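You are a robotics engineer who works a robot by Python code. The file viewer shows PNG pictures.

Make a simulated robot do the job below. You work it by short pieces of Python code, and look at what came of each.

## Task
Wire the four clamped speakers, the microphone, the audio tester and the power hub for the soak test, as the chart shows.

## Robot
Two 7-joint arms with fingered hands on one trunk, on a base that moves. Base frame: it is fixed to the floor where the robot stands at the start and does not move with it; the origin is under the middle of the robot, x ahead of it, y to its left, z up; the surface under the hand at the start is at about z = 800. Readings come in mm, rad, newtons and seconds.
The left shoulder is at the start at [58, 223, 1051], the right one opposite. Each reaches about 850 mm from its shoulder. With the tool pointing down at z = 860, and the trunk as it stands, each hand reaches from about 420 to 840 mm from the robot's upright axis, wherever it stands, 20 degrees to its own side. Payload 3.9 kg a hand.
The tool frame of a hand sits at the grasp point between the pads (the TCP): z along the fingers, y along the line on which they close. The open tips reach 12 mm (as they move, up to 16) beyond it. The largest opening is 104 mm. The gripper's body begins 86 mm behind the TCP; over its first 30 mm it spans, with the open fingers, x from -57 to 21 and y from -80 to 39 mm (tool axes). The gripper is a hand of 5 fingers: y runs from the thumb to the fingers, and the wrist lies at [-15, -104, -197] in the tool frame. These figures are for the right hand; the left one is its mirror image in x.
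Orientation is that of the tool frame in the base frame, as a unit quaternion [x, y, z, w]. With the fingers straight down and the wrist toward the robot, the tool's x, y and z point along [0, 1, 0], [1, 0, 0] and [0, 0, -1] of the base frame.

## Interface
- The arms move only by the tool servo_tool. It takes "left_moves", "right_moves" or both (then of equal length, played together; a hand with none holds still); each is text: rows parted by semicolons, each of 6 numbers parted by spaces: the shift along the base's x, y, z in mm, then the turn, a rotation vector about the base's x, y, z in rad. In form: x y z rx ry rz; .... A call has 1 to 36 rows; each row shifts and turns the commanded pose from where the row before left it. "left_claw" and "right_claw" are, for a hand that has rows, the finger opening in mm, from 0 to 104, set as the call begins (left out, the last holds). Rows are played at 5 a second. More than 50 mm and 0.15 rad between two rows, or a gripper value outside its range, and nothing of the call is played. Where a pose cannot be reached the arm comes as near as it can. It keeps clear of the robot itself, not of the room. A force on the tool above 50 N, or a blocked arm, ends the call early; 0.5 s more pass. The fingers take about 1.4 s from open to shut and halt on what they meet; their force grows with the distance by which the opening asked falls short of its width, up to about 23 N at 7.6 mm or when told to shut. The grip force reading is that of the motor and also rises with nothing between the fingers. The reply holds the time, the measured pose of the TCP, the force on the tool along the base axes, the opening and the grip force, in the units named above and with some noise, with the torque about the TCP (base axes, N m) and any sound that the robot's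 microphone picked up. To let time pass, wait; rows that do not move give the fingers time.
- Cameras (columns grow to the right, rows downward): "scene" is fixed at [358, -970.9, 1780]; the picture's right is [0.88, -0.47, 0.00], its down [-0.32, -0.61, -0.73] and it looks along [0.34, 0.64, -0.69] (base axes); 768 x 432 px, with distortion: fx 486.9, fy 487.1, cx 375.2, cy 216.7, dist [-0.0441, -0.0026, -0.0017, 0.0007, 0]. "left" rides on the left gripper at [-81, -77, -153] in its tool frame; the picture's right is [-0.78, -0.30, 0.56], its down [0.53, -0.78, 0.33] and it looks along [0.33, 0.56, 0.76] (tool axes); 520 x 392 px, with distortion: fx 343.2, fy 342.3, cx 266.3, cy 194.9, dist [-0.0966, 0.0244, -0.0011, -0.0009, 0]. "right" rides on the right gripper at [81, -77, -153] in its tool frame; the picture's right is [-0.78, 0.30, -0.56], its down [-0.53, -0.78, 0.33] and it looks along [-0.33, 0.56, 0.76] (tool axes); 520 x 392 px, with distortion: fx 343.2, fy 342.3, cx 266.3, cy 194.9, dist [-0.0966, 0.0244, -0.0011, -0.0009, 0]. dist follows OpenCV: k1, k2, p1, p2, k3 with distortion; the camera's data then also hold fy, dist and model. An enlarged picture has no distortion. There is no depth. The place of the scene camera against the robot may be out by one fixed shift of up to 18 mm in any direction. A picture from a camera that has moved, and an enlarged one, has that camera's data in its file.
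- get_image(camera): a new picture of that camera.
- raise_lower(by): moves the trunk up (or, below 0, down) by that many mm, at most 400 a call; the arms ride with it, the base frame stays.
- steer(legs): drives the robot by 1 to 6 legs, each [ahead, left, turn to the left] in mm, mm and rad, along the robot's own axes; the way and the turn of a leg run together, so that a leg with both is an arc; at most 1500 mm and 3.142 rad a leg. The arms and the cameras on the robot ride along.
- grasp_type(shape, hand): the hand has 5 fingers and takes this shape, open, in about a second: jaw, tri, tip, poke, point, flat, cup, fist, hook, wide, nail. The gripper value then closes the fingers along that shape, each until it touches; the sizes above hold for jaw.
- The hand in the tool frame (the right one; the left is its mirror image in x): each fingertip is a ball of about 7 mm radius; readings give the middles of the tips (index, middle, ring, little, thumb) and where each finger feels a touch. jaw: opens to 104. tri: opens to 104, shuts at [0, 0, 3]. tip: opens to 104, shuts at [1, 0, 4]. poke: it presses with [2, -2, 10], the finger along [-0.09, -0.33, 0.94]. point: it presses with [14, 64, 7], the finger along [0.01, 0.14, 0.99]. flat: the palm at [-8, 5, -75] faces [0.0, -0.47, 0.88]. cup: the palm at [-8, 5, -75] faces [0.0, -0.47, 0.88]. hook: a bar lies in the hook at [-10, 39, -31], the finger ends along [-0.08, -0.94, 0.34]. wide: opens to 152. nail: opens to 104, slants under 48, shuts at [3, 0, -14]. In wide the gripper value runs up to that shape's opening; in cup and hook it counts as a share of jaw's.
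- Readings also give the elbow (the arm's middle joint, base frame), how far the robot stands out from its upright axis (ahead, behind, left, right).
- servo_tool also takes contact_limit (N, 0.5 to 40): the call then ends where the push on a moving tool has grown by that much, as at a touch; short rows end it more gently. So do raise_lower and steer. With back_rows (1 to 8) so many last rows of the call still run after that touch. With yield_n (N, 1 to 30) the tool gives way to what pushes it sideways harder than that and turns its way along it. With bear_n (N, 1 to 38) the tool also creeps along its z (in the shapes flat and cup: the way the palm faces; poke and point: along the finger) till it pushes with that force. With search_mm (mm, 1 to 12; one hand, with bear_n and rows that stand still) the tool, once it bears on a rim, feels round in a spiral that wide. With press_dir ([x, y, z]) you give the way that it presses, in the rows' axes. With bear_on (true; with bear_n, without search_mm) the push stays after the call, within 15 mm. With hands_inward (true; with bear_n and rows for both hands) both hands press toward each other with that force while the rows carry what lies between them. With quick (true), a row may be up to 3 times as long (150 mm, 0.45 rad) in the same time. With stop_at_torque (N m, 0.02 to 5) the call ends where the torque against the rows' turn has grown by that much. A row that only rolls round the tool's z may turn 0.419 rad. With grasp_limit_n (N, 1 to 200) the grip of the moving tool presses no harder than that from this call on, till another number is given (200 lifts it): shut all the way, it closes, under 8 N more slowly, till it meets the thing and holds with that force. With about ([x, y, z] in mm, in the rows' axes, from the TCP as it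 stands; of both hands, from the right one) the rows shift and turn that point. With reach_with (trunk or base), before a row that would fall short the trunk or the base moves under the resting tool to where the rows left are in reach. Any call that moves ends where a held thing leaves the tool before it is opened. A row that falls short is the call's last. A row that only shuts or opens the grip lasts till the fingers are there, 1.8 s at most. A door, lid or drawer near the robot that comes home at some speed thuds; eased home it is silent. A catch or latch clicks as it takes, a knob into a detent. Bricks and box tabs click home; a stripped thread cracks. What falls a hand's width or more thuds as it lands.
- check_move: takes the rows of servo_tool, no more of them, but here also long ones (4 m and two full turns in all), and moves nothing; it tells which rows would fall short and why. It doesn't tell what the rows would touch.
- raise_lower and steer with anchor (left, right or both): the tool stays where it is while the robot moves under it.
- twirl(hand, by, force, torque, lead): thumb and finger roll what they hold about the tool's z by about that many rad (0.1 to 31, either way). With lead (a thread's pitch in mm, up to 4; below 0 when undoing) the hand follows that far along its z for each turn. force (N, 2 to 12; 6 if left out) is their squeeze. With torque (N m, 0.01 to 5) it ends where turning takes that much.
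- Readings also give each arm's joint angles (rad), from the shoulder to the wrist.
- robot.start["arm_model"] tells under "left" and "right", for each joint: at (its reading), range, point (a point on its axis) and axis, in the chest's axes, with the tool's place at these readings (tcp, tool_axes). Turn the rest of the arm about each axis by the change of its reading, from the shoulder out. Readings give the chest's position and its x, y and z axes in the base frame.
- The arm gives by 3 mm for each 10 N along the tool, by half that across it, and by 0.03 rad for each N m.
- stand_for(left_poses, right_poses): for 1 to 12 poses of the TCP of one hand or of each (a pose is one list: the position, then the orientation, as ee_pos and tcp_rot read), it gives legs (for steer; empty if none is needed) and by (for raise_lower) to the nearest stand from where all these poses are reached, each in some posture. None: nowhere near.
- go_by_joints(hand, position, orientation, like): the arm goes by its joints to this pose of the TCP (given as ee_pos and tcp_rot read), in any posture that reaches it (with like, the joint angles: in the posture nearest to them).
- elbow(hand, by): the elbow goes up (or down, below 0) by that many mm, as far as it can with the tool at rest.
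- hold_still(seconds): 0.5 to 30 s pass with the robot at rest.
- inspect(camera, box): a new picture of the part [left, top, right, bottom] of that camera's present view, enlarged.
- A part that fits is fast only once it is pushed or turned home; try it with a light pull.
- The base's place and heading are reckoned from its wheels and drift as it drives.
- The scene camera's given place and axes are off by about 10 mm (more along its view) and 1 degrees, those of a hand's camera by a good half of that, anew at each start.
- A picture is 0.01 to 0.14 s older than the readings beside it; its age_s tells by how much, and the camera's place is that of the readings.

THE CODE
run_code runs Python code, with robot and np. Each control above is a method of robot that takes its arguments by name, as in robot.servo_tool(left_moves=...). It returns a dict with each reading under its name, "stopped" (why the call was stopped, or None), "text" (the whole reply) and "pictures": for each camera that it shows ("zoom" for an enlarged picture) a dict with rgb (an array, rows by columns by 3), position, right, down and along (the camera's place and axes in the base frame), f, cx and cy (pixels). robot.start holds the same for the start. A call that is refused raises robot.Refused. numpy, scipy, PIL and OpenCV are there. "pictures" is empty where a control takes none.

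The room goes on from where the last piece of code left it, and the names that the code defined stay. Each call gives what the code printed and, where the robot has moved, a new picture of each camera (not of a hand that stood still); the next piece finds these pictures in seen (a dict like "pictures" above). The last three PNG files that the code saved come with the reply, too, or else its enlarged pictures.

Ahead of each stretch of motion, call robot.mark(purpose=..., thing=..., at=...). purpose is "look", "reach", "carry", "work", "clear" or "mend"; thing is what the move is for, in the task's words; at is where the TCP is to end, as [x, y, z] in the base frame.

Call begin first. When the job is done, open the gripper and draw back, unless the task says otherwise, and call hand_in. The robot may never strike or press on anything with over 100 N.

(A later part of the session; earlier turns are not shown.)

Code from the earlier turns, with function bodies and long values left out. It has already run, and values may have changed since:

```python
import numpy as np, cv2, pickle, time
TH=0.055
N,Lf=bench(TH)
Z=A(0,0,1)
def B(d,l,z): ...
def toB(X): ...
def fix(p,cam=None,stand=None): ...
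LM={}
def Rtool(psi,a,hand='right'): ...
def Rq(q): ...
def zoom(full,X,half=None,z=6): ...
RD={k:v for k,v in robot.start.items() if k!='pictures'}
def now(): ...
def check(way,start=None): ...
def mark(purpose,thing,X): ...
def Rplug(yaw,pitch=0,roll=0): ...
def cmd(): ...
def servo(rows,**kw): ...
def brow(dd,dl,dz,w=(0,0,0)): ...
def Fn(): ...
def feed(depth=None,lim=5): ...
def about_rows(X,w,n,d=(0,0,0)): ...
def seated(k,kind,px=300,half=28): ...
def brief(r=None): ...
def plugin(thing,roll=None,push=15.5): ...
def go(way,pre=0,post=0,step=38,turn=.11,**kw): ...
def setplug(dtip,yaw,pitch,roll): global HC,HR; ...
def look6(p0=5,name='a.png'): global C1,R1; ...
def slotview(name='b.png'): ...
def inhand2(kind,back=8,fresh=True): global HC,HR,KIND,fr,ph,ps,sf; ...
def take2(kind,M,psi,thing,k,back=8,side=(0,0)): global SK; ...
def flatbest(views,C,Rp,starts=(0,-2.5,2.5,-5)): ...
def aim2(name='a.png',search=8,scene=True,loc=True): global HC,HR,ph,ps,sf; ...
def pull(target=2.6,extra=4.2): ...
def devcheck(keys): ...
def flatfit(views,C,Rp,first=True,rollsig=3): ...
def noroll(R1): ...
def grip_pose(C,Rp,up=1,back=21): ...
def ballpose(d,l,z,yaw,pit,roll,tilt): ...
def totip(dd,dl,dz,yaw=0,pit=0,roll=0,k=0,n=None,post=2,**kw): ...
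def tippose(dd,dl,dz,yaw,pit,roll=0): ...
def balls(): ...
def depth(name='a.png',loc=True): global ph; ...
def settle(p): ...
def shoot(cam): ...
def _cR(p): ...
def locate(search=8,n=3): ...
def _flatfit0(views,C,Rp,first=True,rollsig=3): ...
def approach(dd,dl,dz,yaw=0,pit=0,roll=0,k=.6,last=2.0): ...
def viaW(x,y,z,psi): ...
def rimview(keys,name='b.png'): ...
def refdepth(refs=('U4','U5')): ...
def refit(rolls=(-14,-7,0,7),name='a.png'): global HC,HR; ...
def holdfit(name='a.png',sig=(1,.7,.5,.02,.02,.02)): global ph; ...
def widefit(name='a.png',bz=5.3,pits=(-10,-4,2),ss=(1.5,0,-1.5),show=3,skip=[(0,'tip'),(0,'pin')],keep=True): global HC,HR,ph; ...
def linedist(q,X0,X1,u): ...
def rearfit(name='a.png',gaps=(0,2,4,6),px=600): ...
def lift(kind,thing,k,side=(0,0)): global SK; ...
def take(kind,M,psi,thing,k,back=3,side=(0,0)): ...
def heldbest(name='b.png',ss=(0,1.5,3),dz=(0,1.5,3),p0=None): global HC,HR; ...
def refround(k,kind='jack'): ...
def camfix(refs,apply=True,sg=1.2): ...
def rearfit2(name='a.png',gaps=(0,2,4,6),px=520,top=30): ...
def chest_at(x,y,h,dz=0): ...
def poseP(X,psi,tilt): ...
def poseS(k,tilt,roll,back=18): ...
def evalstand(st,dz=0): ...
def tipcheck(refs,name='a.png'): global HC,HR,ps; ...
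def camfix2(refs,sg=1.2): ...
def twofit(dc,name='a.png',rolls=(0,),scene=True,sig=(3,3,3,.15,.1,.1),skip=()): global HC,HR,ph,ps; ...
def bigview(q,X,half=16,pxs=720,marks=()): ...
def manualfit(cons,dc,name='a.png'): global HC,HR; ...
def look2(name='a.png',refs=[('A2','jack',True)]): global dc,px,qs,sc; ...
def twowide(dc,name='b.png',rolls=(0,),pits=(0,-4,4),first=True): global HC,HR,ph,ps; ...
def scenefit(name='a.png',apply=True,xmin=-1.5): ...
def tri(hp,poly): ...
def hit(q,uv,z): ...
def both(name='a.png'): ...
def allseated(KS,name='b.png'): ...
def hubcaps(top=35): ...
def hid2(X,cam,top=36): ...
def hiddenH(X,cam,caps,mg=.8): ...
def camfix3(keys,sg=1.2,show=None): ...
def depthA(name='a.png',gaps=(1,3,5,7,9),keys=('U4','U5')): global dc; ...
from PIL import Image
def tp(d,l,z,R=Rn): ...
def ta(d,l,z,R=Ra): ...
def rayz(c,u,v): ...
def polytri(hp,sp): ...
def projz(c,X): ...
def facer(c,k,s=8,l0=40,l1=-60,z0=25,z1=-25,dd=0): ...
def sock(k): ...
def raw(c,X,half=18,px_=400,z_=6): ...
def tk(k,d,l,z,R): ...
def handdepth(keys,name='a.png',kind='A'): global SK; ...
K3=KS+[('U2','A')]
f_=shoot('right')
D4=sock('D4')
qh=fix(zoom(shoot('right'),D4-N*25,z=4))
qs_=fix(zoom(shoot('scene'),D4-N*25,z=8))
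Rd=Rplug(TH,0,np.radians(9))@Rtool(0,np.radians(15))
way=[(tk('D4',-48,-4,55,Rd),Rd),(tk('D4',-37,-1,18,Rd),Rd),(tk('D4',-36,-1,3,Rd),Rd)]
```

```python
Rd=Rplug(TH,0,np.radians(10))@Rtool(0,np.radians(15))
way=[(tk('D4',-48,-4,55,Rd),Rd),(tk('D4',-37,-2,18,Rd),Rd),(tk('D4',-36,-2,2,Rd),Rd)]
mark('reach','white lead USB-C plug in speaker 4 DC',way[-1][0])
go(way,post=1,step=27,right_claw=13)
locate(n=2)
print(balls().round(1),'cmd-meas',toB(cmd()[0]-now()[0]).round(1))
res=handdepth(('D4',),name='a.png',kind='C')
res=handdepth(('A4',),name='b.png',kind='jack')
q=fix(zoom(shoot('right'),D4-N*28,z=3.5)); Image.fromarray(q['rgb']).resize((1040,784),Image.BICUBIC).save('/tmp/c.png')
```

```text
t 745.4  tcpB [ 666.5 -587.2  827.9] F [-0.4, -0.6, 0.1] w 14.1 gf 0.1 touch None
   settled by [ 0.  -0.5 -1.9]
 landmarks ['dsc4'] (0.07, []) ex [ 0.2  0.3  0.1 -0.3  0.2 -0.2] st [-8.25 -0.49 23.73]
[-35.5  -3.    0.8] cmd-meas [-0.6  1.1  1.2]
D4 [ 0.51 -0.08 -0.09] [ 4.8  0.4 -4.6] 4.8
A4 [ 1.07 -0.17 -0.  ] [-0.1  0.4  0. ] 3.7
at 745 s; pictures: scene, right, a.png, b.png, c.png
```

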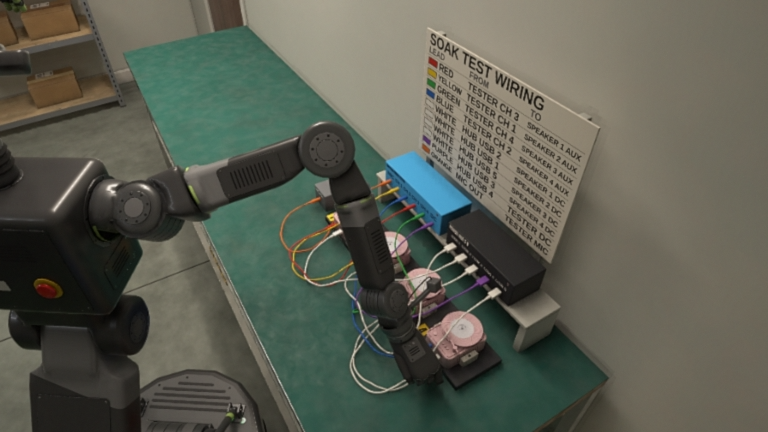

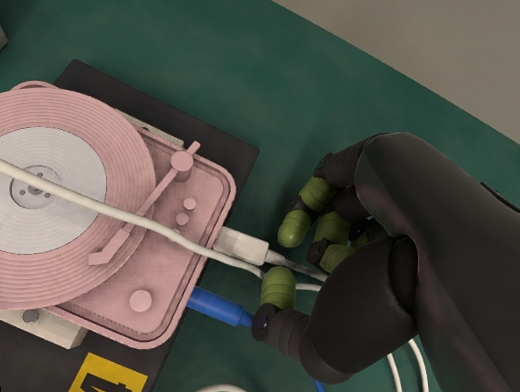

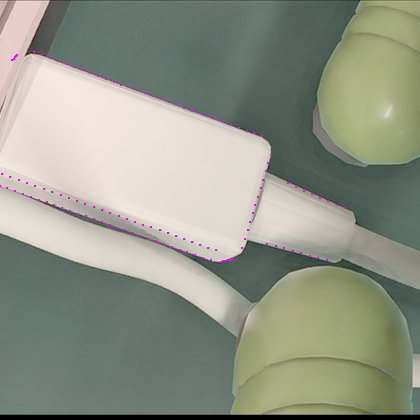

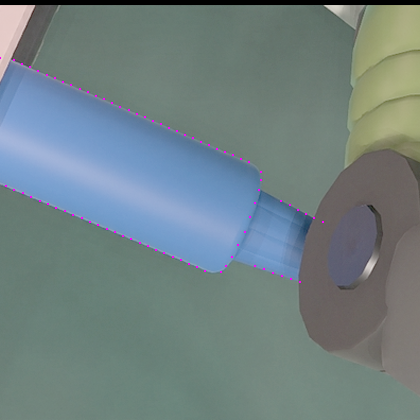

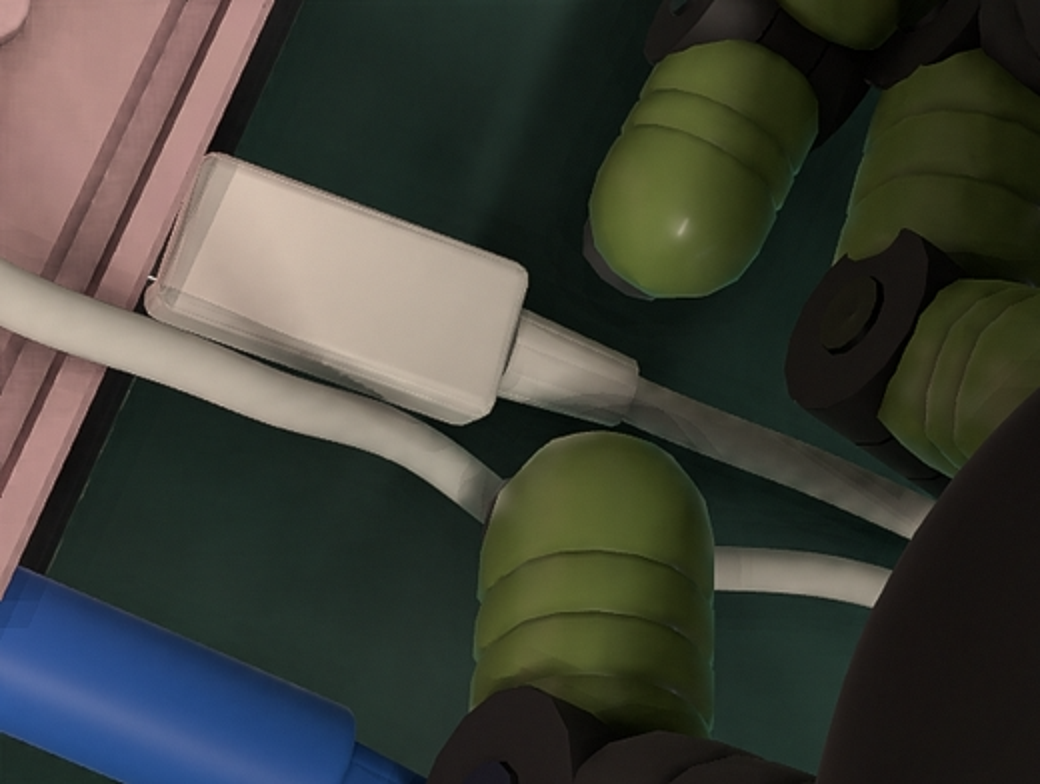

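```python
mark('work','white lead USB-C plug home in speaker 4 DC',cmd()[0]+N*11)
servo([brow(1.5,0,0.5),np.zeros(6)],right_claw=0,grasp_limit_n=13)
print(balls().round(1))
servo([brow(2,1.0,0.3),brow(2,0.8,0),brow(2,0.6,0),brow(1.5,0.4,0),brow(1.3,0.3,0),np.zeros(6)],right_claw=0,grasp_limit_n=200)
print(Fn(),balls().round(1))
res=handdepth(('D4',),name='a.png',kind='C')
res=handdepth(('A4',),name='b.png',kind='jack')
q=fix(zoom(shoot('right'),D4-N*28,z=3.5)); Image.fromarray(q['rgb']).resize((1040,784),Image.BICUBIC).save('/tmp/b.png')
try: allseated([k for k in K3 if k[0] in ('OUT','A1','D1')],name='c.png')
except Exception as e: print(repr(e))
```

```text
t 746.4  tcpB [ 668.3 -586.3  828.8] F [0.5, 1.0, 0.1] w 1.0 gf 5.0 touch {0: [2.5, 1.8, -11.3], 4: [3.2, -3.5, -10.7]}
[-33.2  -1.9   3.8]
t 748.1  tcpB [ 669.8 -584.7  828.1] F [-9.1, 0.5, 0.2] w 0.3 gf 17.9 touch {0: [3.9, 0.9, -8.2], 4: [5.6, -5.4, -8.4]}
    off the command by [-5.96 -1.62  0.26] [-0.13  7.85 -1.04]
9.083266782987138 [-31.7  -0.3   3.1]
   settled by [ 1.  -1.4 -0.4]
D4 [ 1.82 -0.16 -0.05] [ 0.3  0.6 -7. ] 4.3
A4 [ 1.64 -0.27  0.02] [-0.2  0.2  0. ] 3.4
OUT gap -0.2 [ 0.44  0.06 -0.  ] [-0.2, -0.2, 3.0]
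A1 gap 0.8 [ 1.05  0.54 -0.  ] [0.8, 0.4, 5.3]
D1 gap 0.5 [4.7  2.49 0.59] [0.5, 0.6, 6.9]
at 748 s; pictures: scene, right, a.png, b.png, c.png
```

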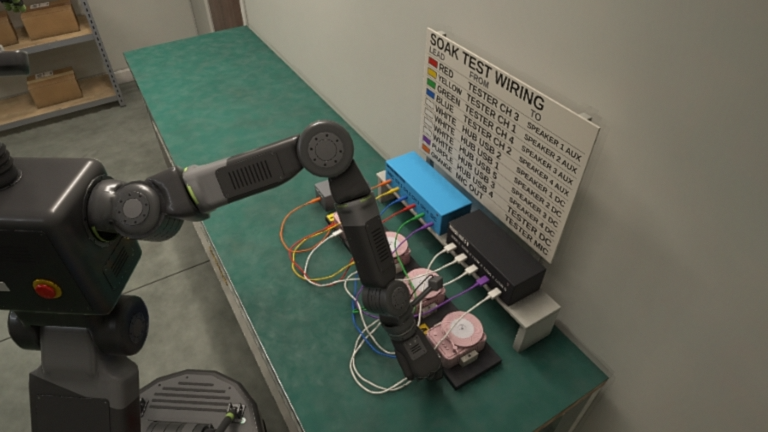

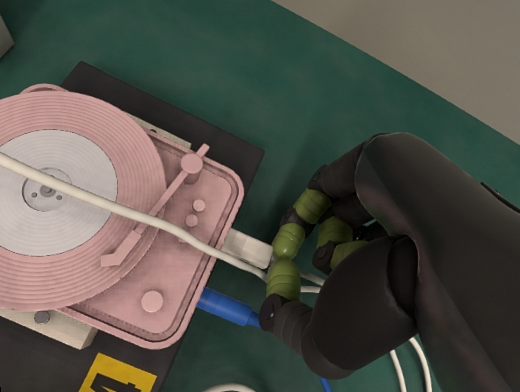

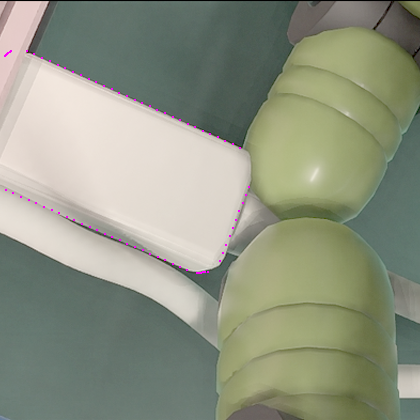

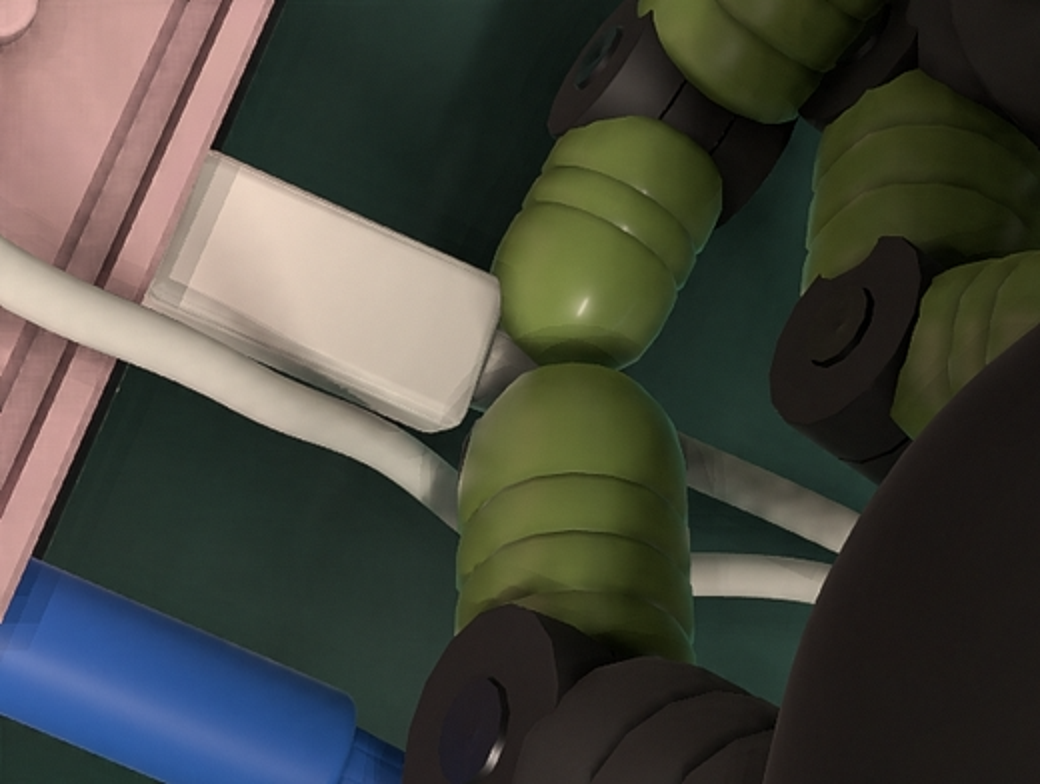

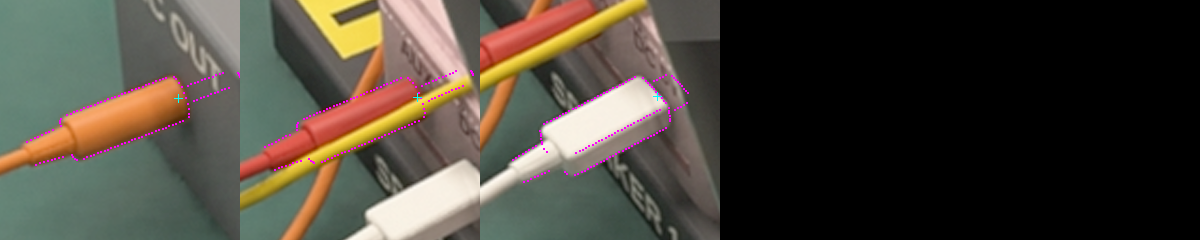

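```python
mark('work','light pull on speaker 4 DC plug',now()[0]-N*3)
pull(extra=3.2)
res=handdepth(('D4',),name='a.png',kind='C')
res=handdepth(('A4',),name='b.png',kind='jack')
sc=shoot('scene')
Image.fromarray(np.vstack([np.hstack([raw(sc,sock(k)-N*14,22,500,z_=8) for k in ('OUT','A1','D1')]),np.hstack([seated(k,kd,500,22) for k,kd in (('OUT','jack'),('A1','jack'),('D1','C'))])])).save('/tmp/c.png')
```

```text
t 749.7  tcpB [ 670.6 -585.2  828.9] F [2.06, 1.62, 0.7] w 0.3 gf 23.1 touch {0: [4.1, 0.2, -8.1], 4: [4.6, -4.7, -7.5]}
    off the command by [2.95 0.95 1.15] [-1.14  1.21  6.33]
   pull 2.1 N
   settled by [-1.8 -1.5 -0.1]
D4 [ 0.26 -0.72 -0.06] [ 0.5  0.9 -6.6] 4.2
A4 [ 0.13 -0.72  0.04] [-0.2  0.   0. ] 3.5
OUT gap -0.2 [ 0.43  0.06 -0.  ] [-0.2, -0.2, 3.0]
A1 gap 0.3 [ 0.93  0.44 -0.  ] [0.3, 0.8, 5.0]
D1 gap 0.5 [4.58 2.47 0.57] [0.5, 0.6, 7.8]
at 750 s; pictures: scene, a.png, b.png, c.png
```

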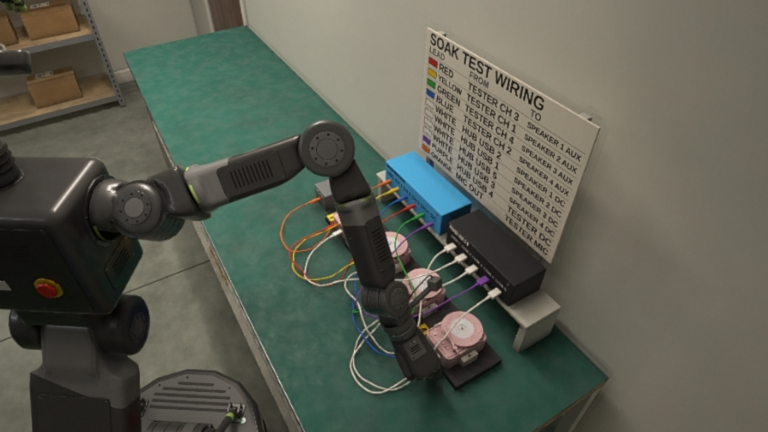

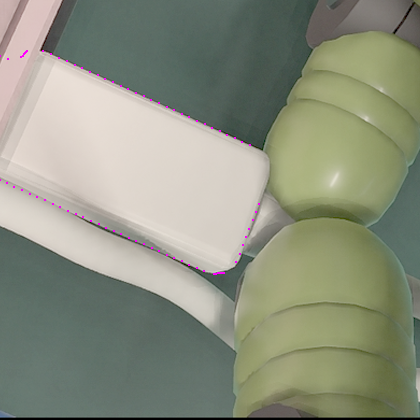

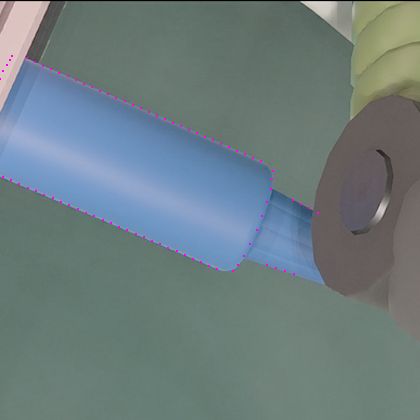

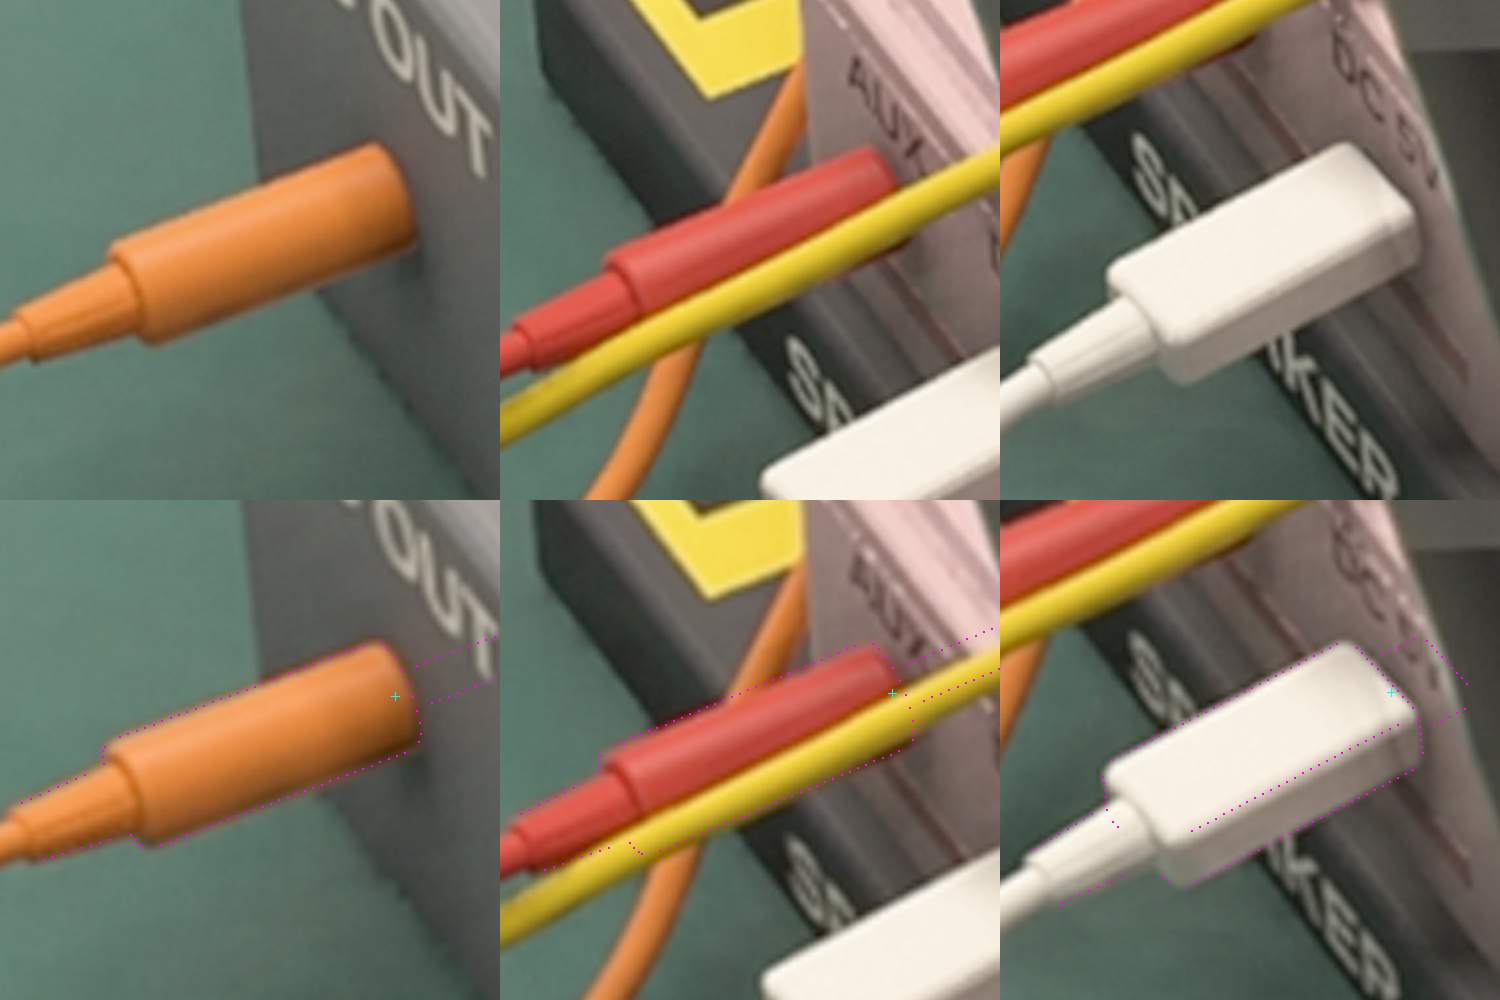

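```python
Pc,Rc=cmd()
for fin in (B(470,-740,980),B(490,-720,970),B(520,-720,960)):
    way=[(Pc-N*14+Z*70,Rc),(fin,Rc)]
    ok=check(way,cmd()); print(toB(fin).round(0),ok[:200])
    if ok.startswith('every row'): break
mark('clear','white lead in speaker 4 DC',fin)
servo([brow(1.5,0,0),brow(0,0,3),brow(0,0,12),brow(-4,0,22)],right_claw=13)
go(way,post=2,step=40,right_claw=104)
sc=shoot('scene')
Image.fromarray(sc['rgb']).resize((1536,864),Image.BICUBIC).save('/tmp/a.png')
```

```text
[ 470. -740.  980.] every row is in reach
right fingertips at the last pose, as now bent (base frame): [[499.0, -736.0, 993.0], [475.0, -737.0, 1034.0], [458.0, -736.0, 1037.0], [445.0, -735.0, 1039.0], [496.0, -722.0, 9
t 751.0  tcpB [ 665.8 -587.5  867. ] F [-0.6, -0.3, -0.1] w 13.8 gf 0.0 touch None
    off the command by [ 0.75 -1.39  2.25] [1.34 3.54 2.82]
t 753.9  tcpB [ 469.6 -740.   980.1] F [0.32, -0.12, 0.24] w 102.6 gf 0.0 touch None
at 754 s; pictures: scene, right, a.png
```

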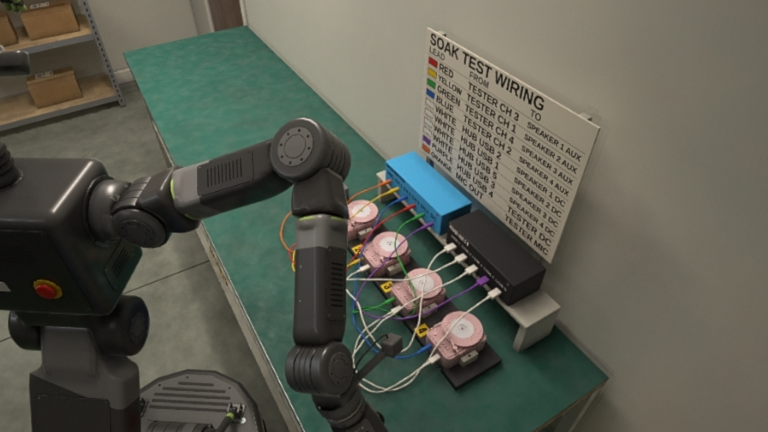

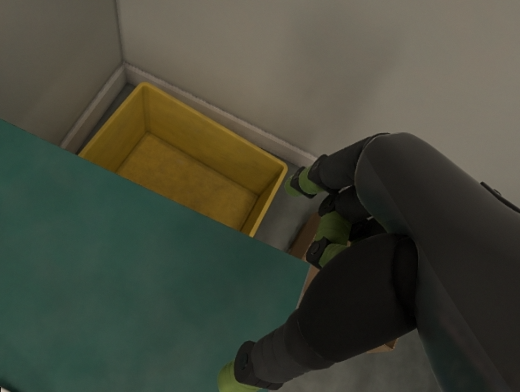

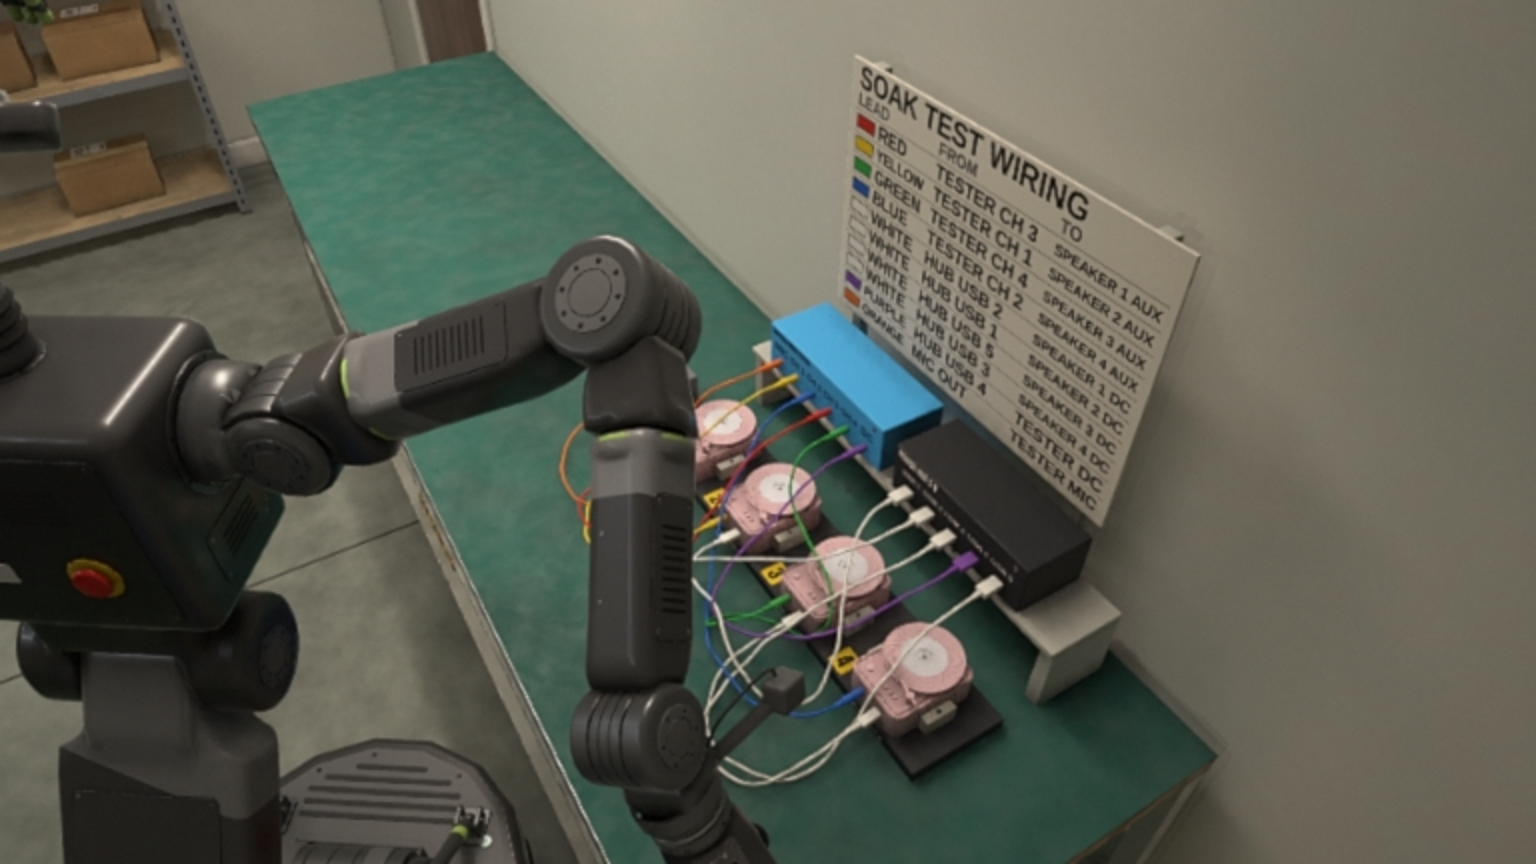

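```python
allseated([k for k in K3 if k[0] not in ('OUT','A1','D1')],name='b.png')
try: devcheck([k for k in ('sp2','sp3','sp4') ])
except Exception as e: print('dev',repr(e), list(LM.keys()))
r1=robot.inspect(camera='scene',box=[320,290,512,398])
Image.fromarray(r1['pictures']['zoom']['rgb']).resize((1536,870),Image.BICUBIC).save('/tmp/a.png')
r2=robot.inspect(camera='scene',box=[300,20,740,268])
Image.fromarray(r2['pictures']['zoom']['rgb']).resize((1536,870),Image.BICUBIC).save('/tmp/c.png')
```

```text
MIC gap -0.2 [ 0.95 -0.11  0.  ] [-0.2, -0.2, 3.3]
CH1 gap -0.2 [ 0.73 -0.33  0.  ] [-0.2, -0.2, 2.3]
CH2 gap -0.1 [ 1.32  0.94 -0.01] [-0.1, -0.1, 3.5]
CH3 gap -0.2 [ 0.07  0.07 -0.  ] [-0.2, -0.2, 2.2]
CH4 gap -0.2 [ 1.05  0.76 -0.01] [-0.2, -0.2, 2.0]
TDC gap 0.8 [-0.13  0.85  0.  ] [0.8, 0.8, 2.4]
U1 gap 0.5 [1.13 1.15 0.21] [0.5, 0.5, 5.8]
U3 gap 0.8 [2.45 3.04 0.32] [0.8, 0.8, 6.2]
U4 gap -0.3 [ 0.43  4.67 -0.08] [-0.3, -0.1, 4.1]
U5 gap 0.7 [2.38 3.19 0.27] [0.7, 0.7, 4.8]
A2 gap -0.4 [ 0.81 -0.24  0.  ] [-0.4, 5.8, 0.7]
D2 gap -0.0 [ 0.45 -0.72  1.05] [-0.0, 5.1, 3.5]
A3 gap -0.4 [ 0.43 -0.44  0.  ] [-0.4, 0.3, 3.0]
D3 gap 0.1 [1.35 0.92 0.52] [0.1, 4.3, 3.0]
A4 gap -0.5 [ 0.58 -0.64  0.  ] [-0.5, -0.5, 2.9]
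D4 gap 0.2 [3.61 1.16 0.14] [0.2, 5.0, 2.8]
U2 gap -0.2 [2.26 1.14 0.63] [-0.2, -0.1, 5.5]
{'sp2': ([-0.1, -0.1], 0.43), 'sp3': ([-0.2, -0.2], 0.46), 'sp4': ([0.3, 0.2], 0.68)}
at 754 s; pictures: b.png, a.png, c.png
```

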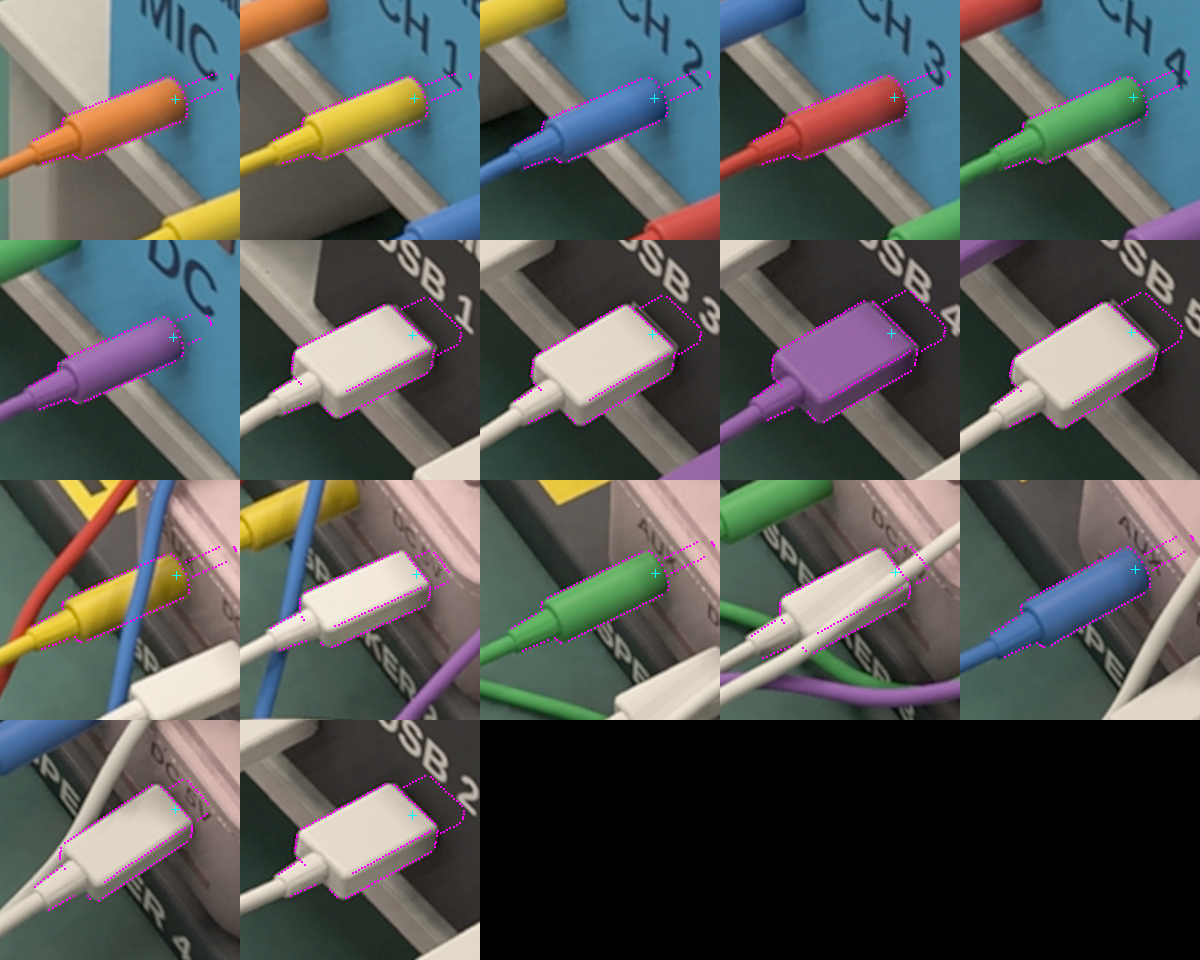

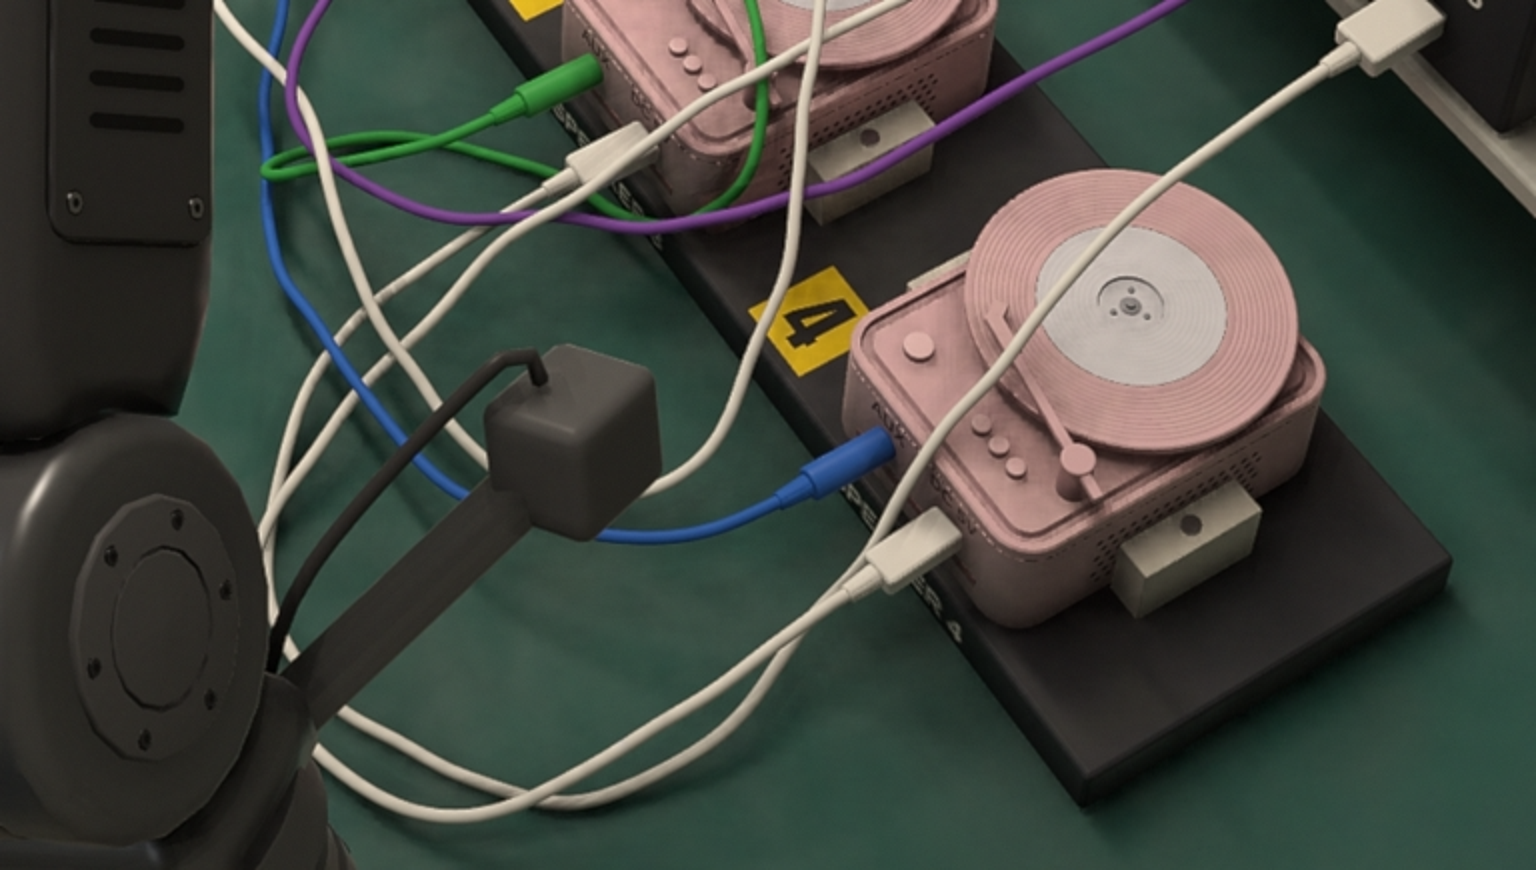

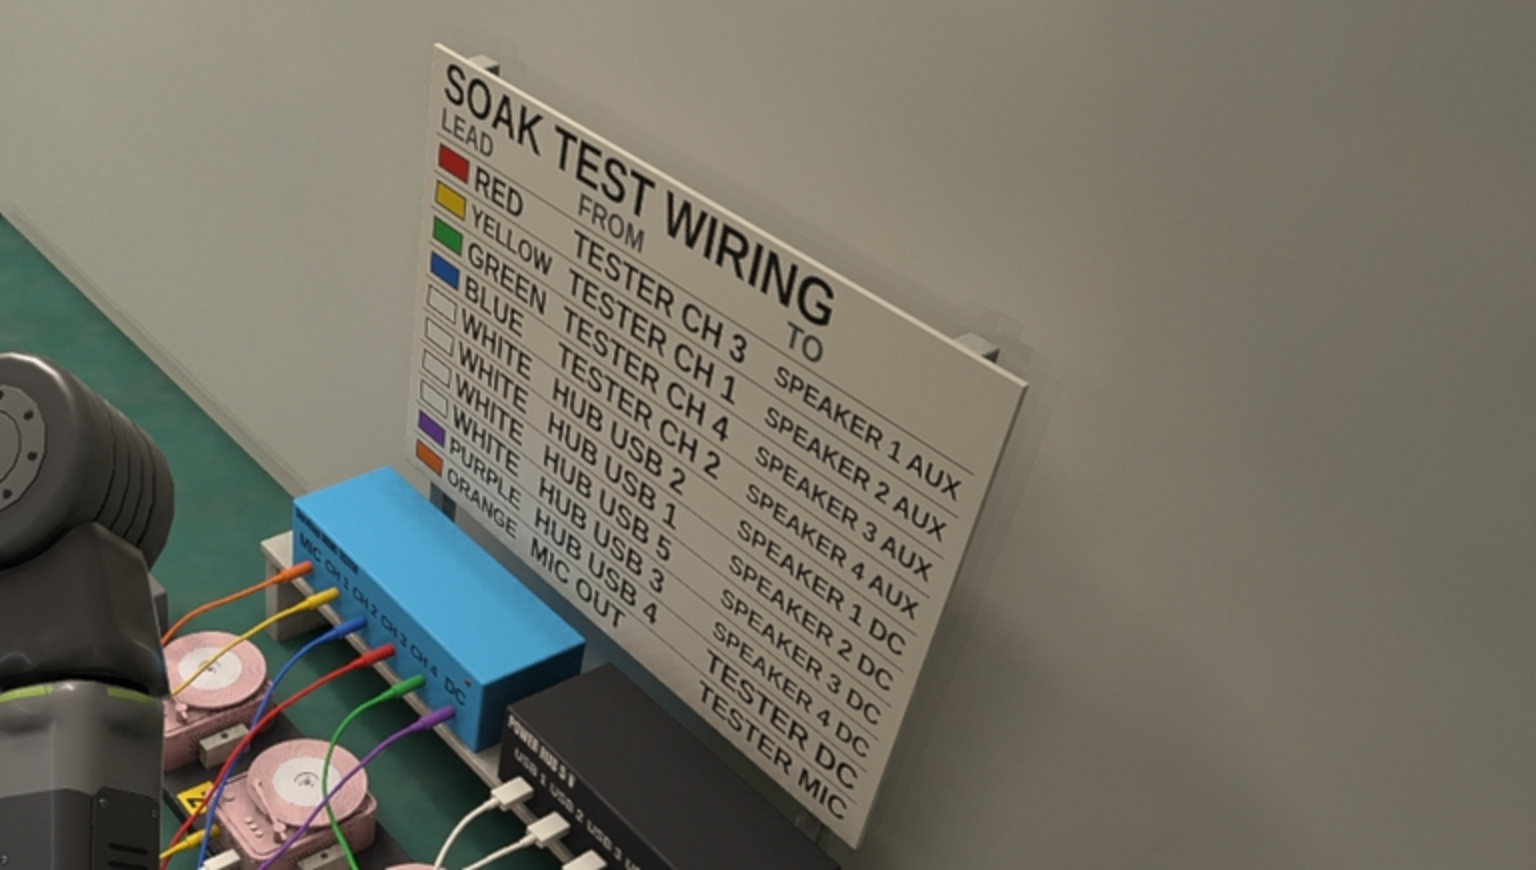

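```python
sc=shoot('scene')
X=sock('TDC')-Lf*12+Z*18
a=raw(sc,X,35,500,z_=8); b=raw(sc,sock('U3')+Z*15,110,500,z_=4)
st=robot.start['pictures']['scene']['rgb']
c=np.asarray(Image.fromarray(st).crop((410,200,460,250)).resize((500,500),Image.BICUBIC))
d=np.asarray(Image.fromarray(sc['rgb']).crop((410,200,460,250)).resize((500,500),Image.BICUBIC))
Image.fromarray(np.vstack([np.hstack([a,b]),np.hstack([c,d])])).save('/tmp/c.png')
print(list(LM.keys()))
try: devcheck([k for k in LM if k[:2] in ('te','hu','tt','hb')])
except Exception as e: print(repr(e))
```

```text
['tMIC', 'tCH1', 'tCH2', 'tCH3', 'tCH4', 'tDC', 'tCorv', 'tTEST', 'hU1', 'hU2', 'hU3', 'hU4', 'hU5', 'hPOW', 'hHUB', 's1A', 's1D', 'sp1', 'l1', 's2A', 's2D', 'sp2', 'l2', 's3A', 's3D', 'sp3', 'l3', 's4A', 's4D', 'sp4', 'l4', 'micT', 'cPUR', 'cORA', 'cMIC', 'cOUT', 'cU4', 'cU1', 'cCH2', 'cCH3', 'cS1', 'cS4', 'cTES', 'oMIC', 'oCH1', 'oCH2', 'oCH3', 'oCH4', 'oTDC', 'oU1', 'oU2', 'oU3', 'oU4', 'oU5', 'oA1', 'oD1', 'oA2', 'oD2', 'oA3', 'oD3', 'oA4', 'oD4', 'oOUT', 'f10', 'f11', 'f20', 'f21', 'f30', 'f31', 'f40', 'f41', 'k1', 'k2', 'k3', 'k4', 'dsc1', 'dsc2', 'dsc3', 'dsc4']
{}
at 754 s; pictures: c.png
```

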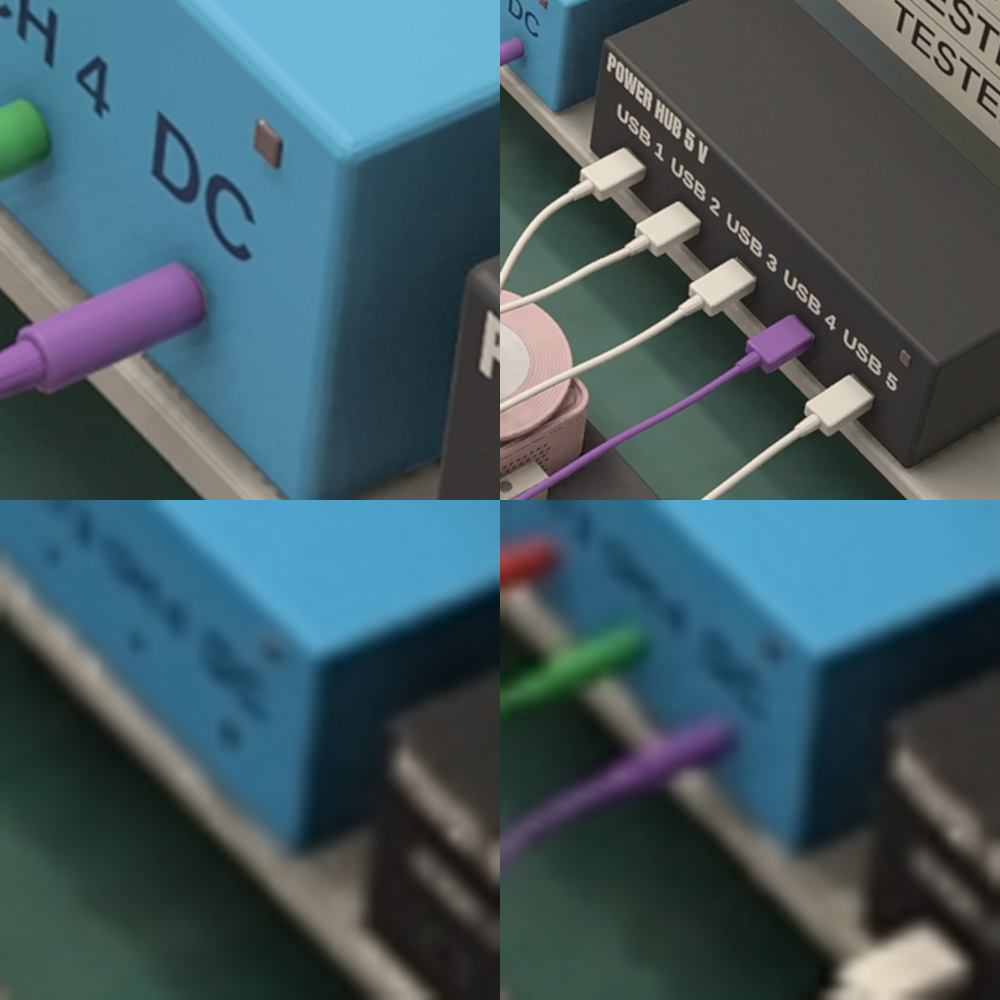

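Request:
hand_in()

```text
Handed in.
```

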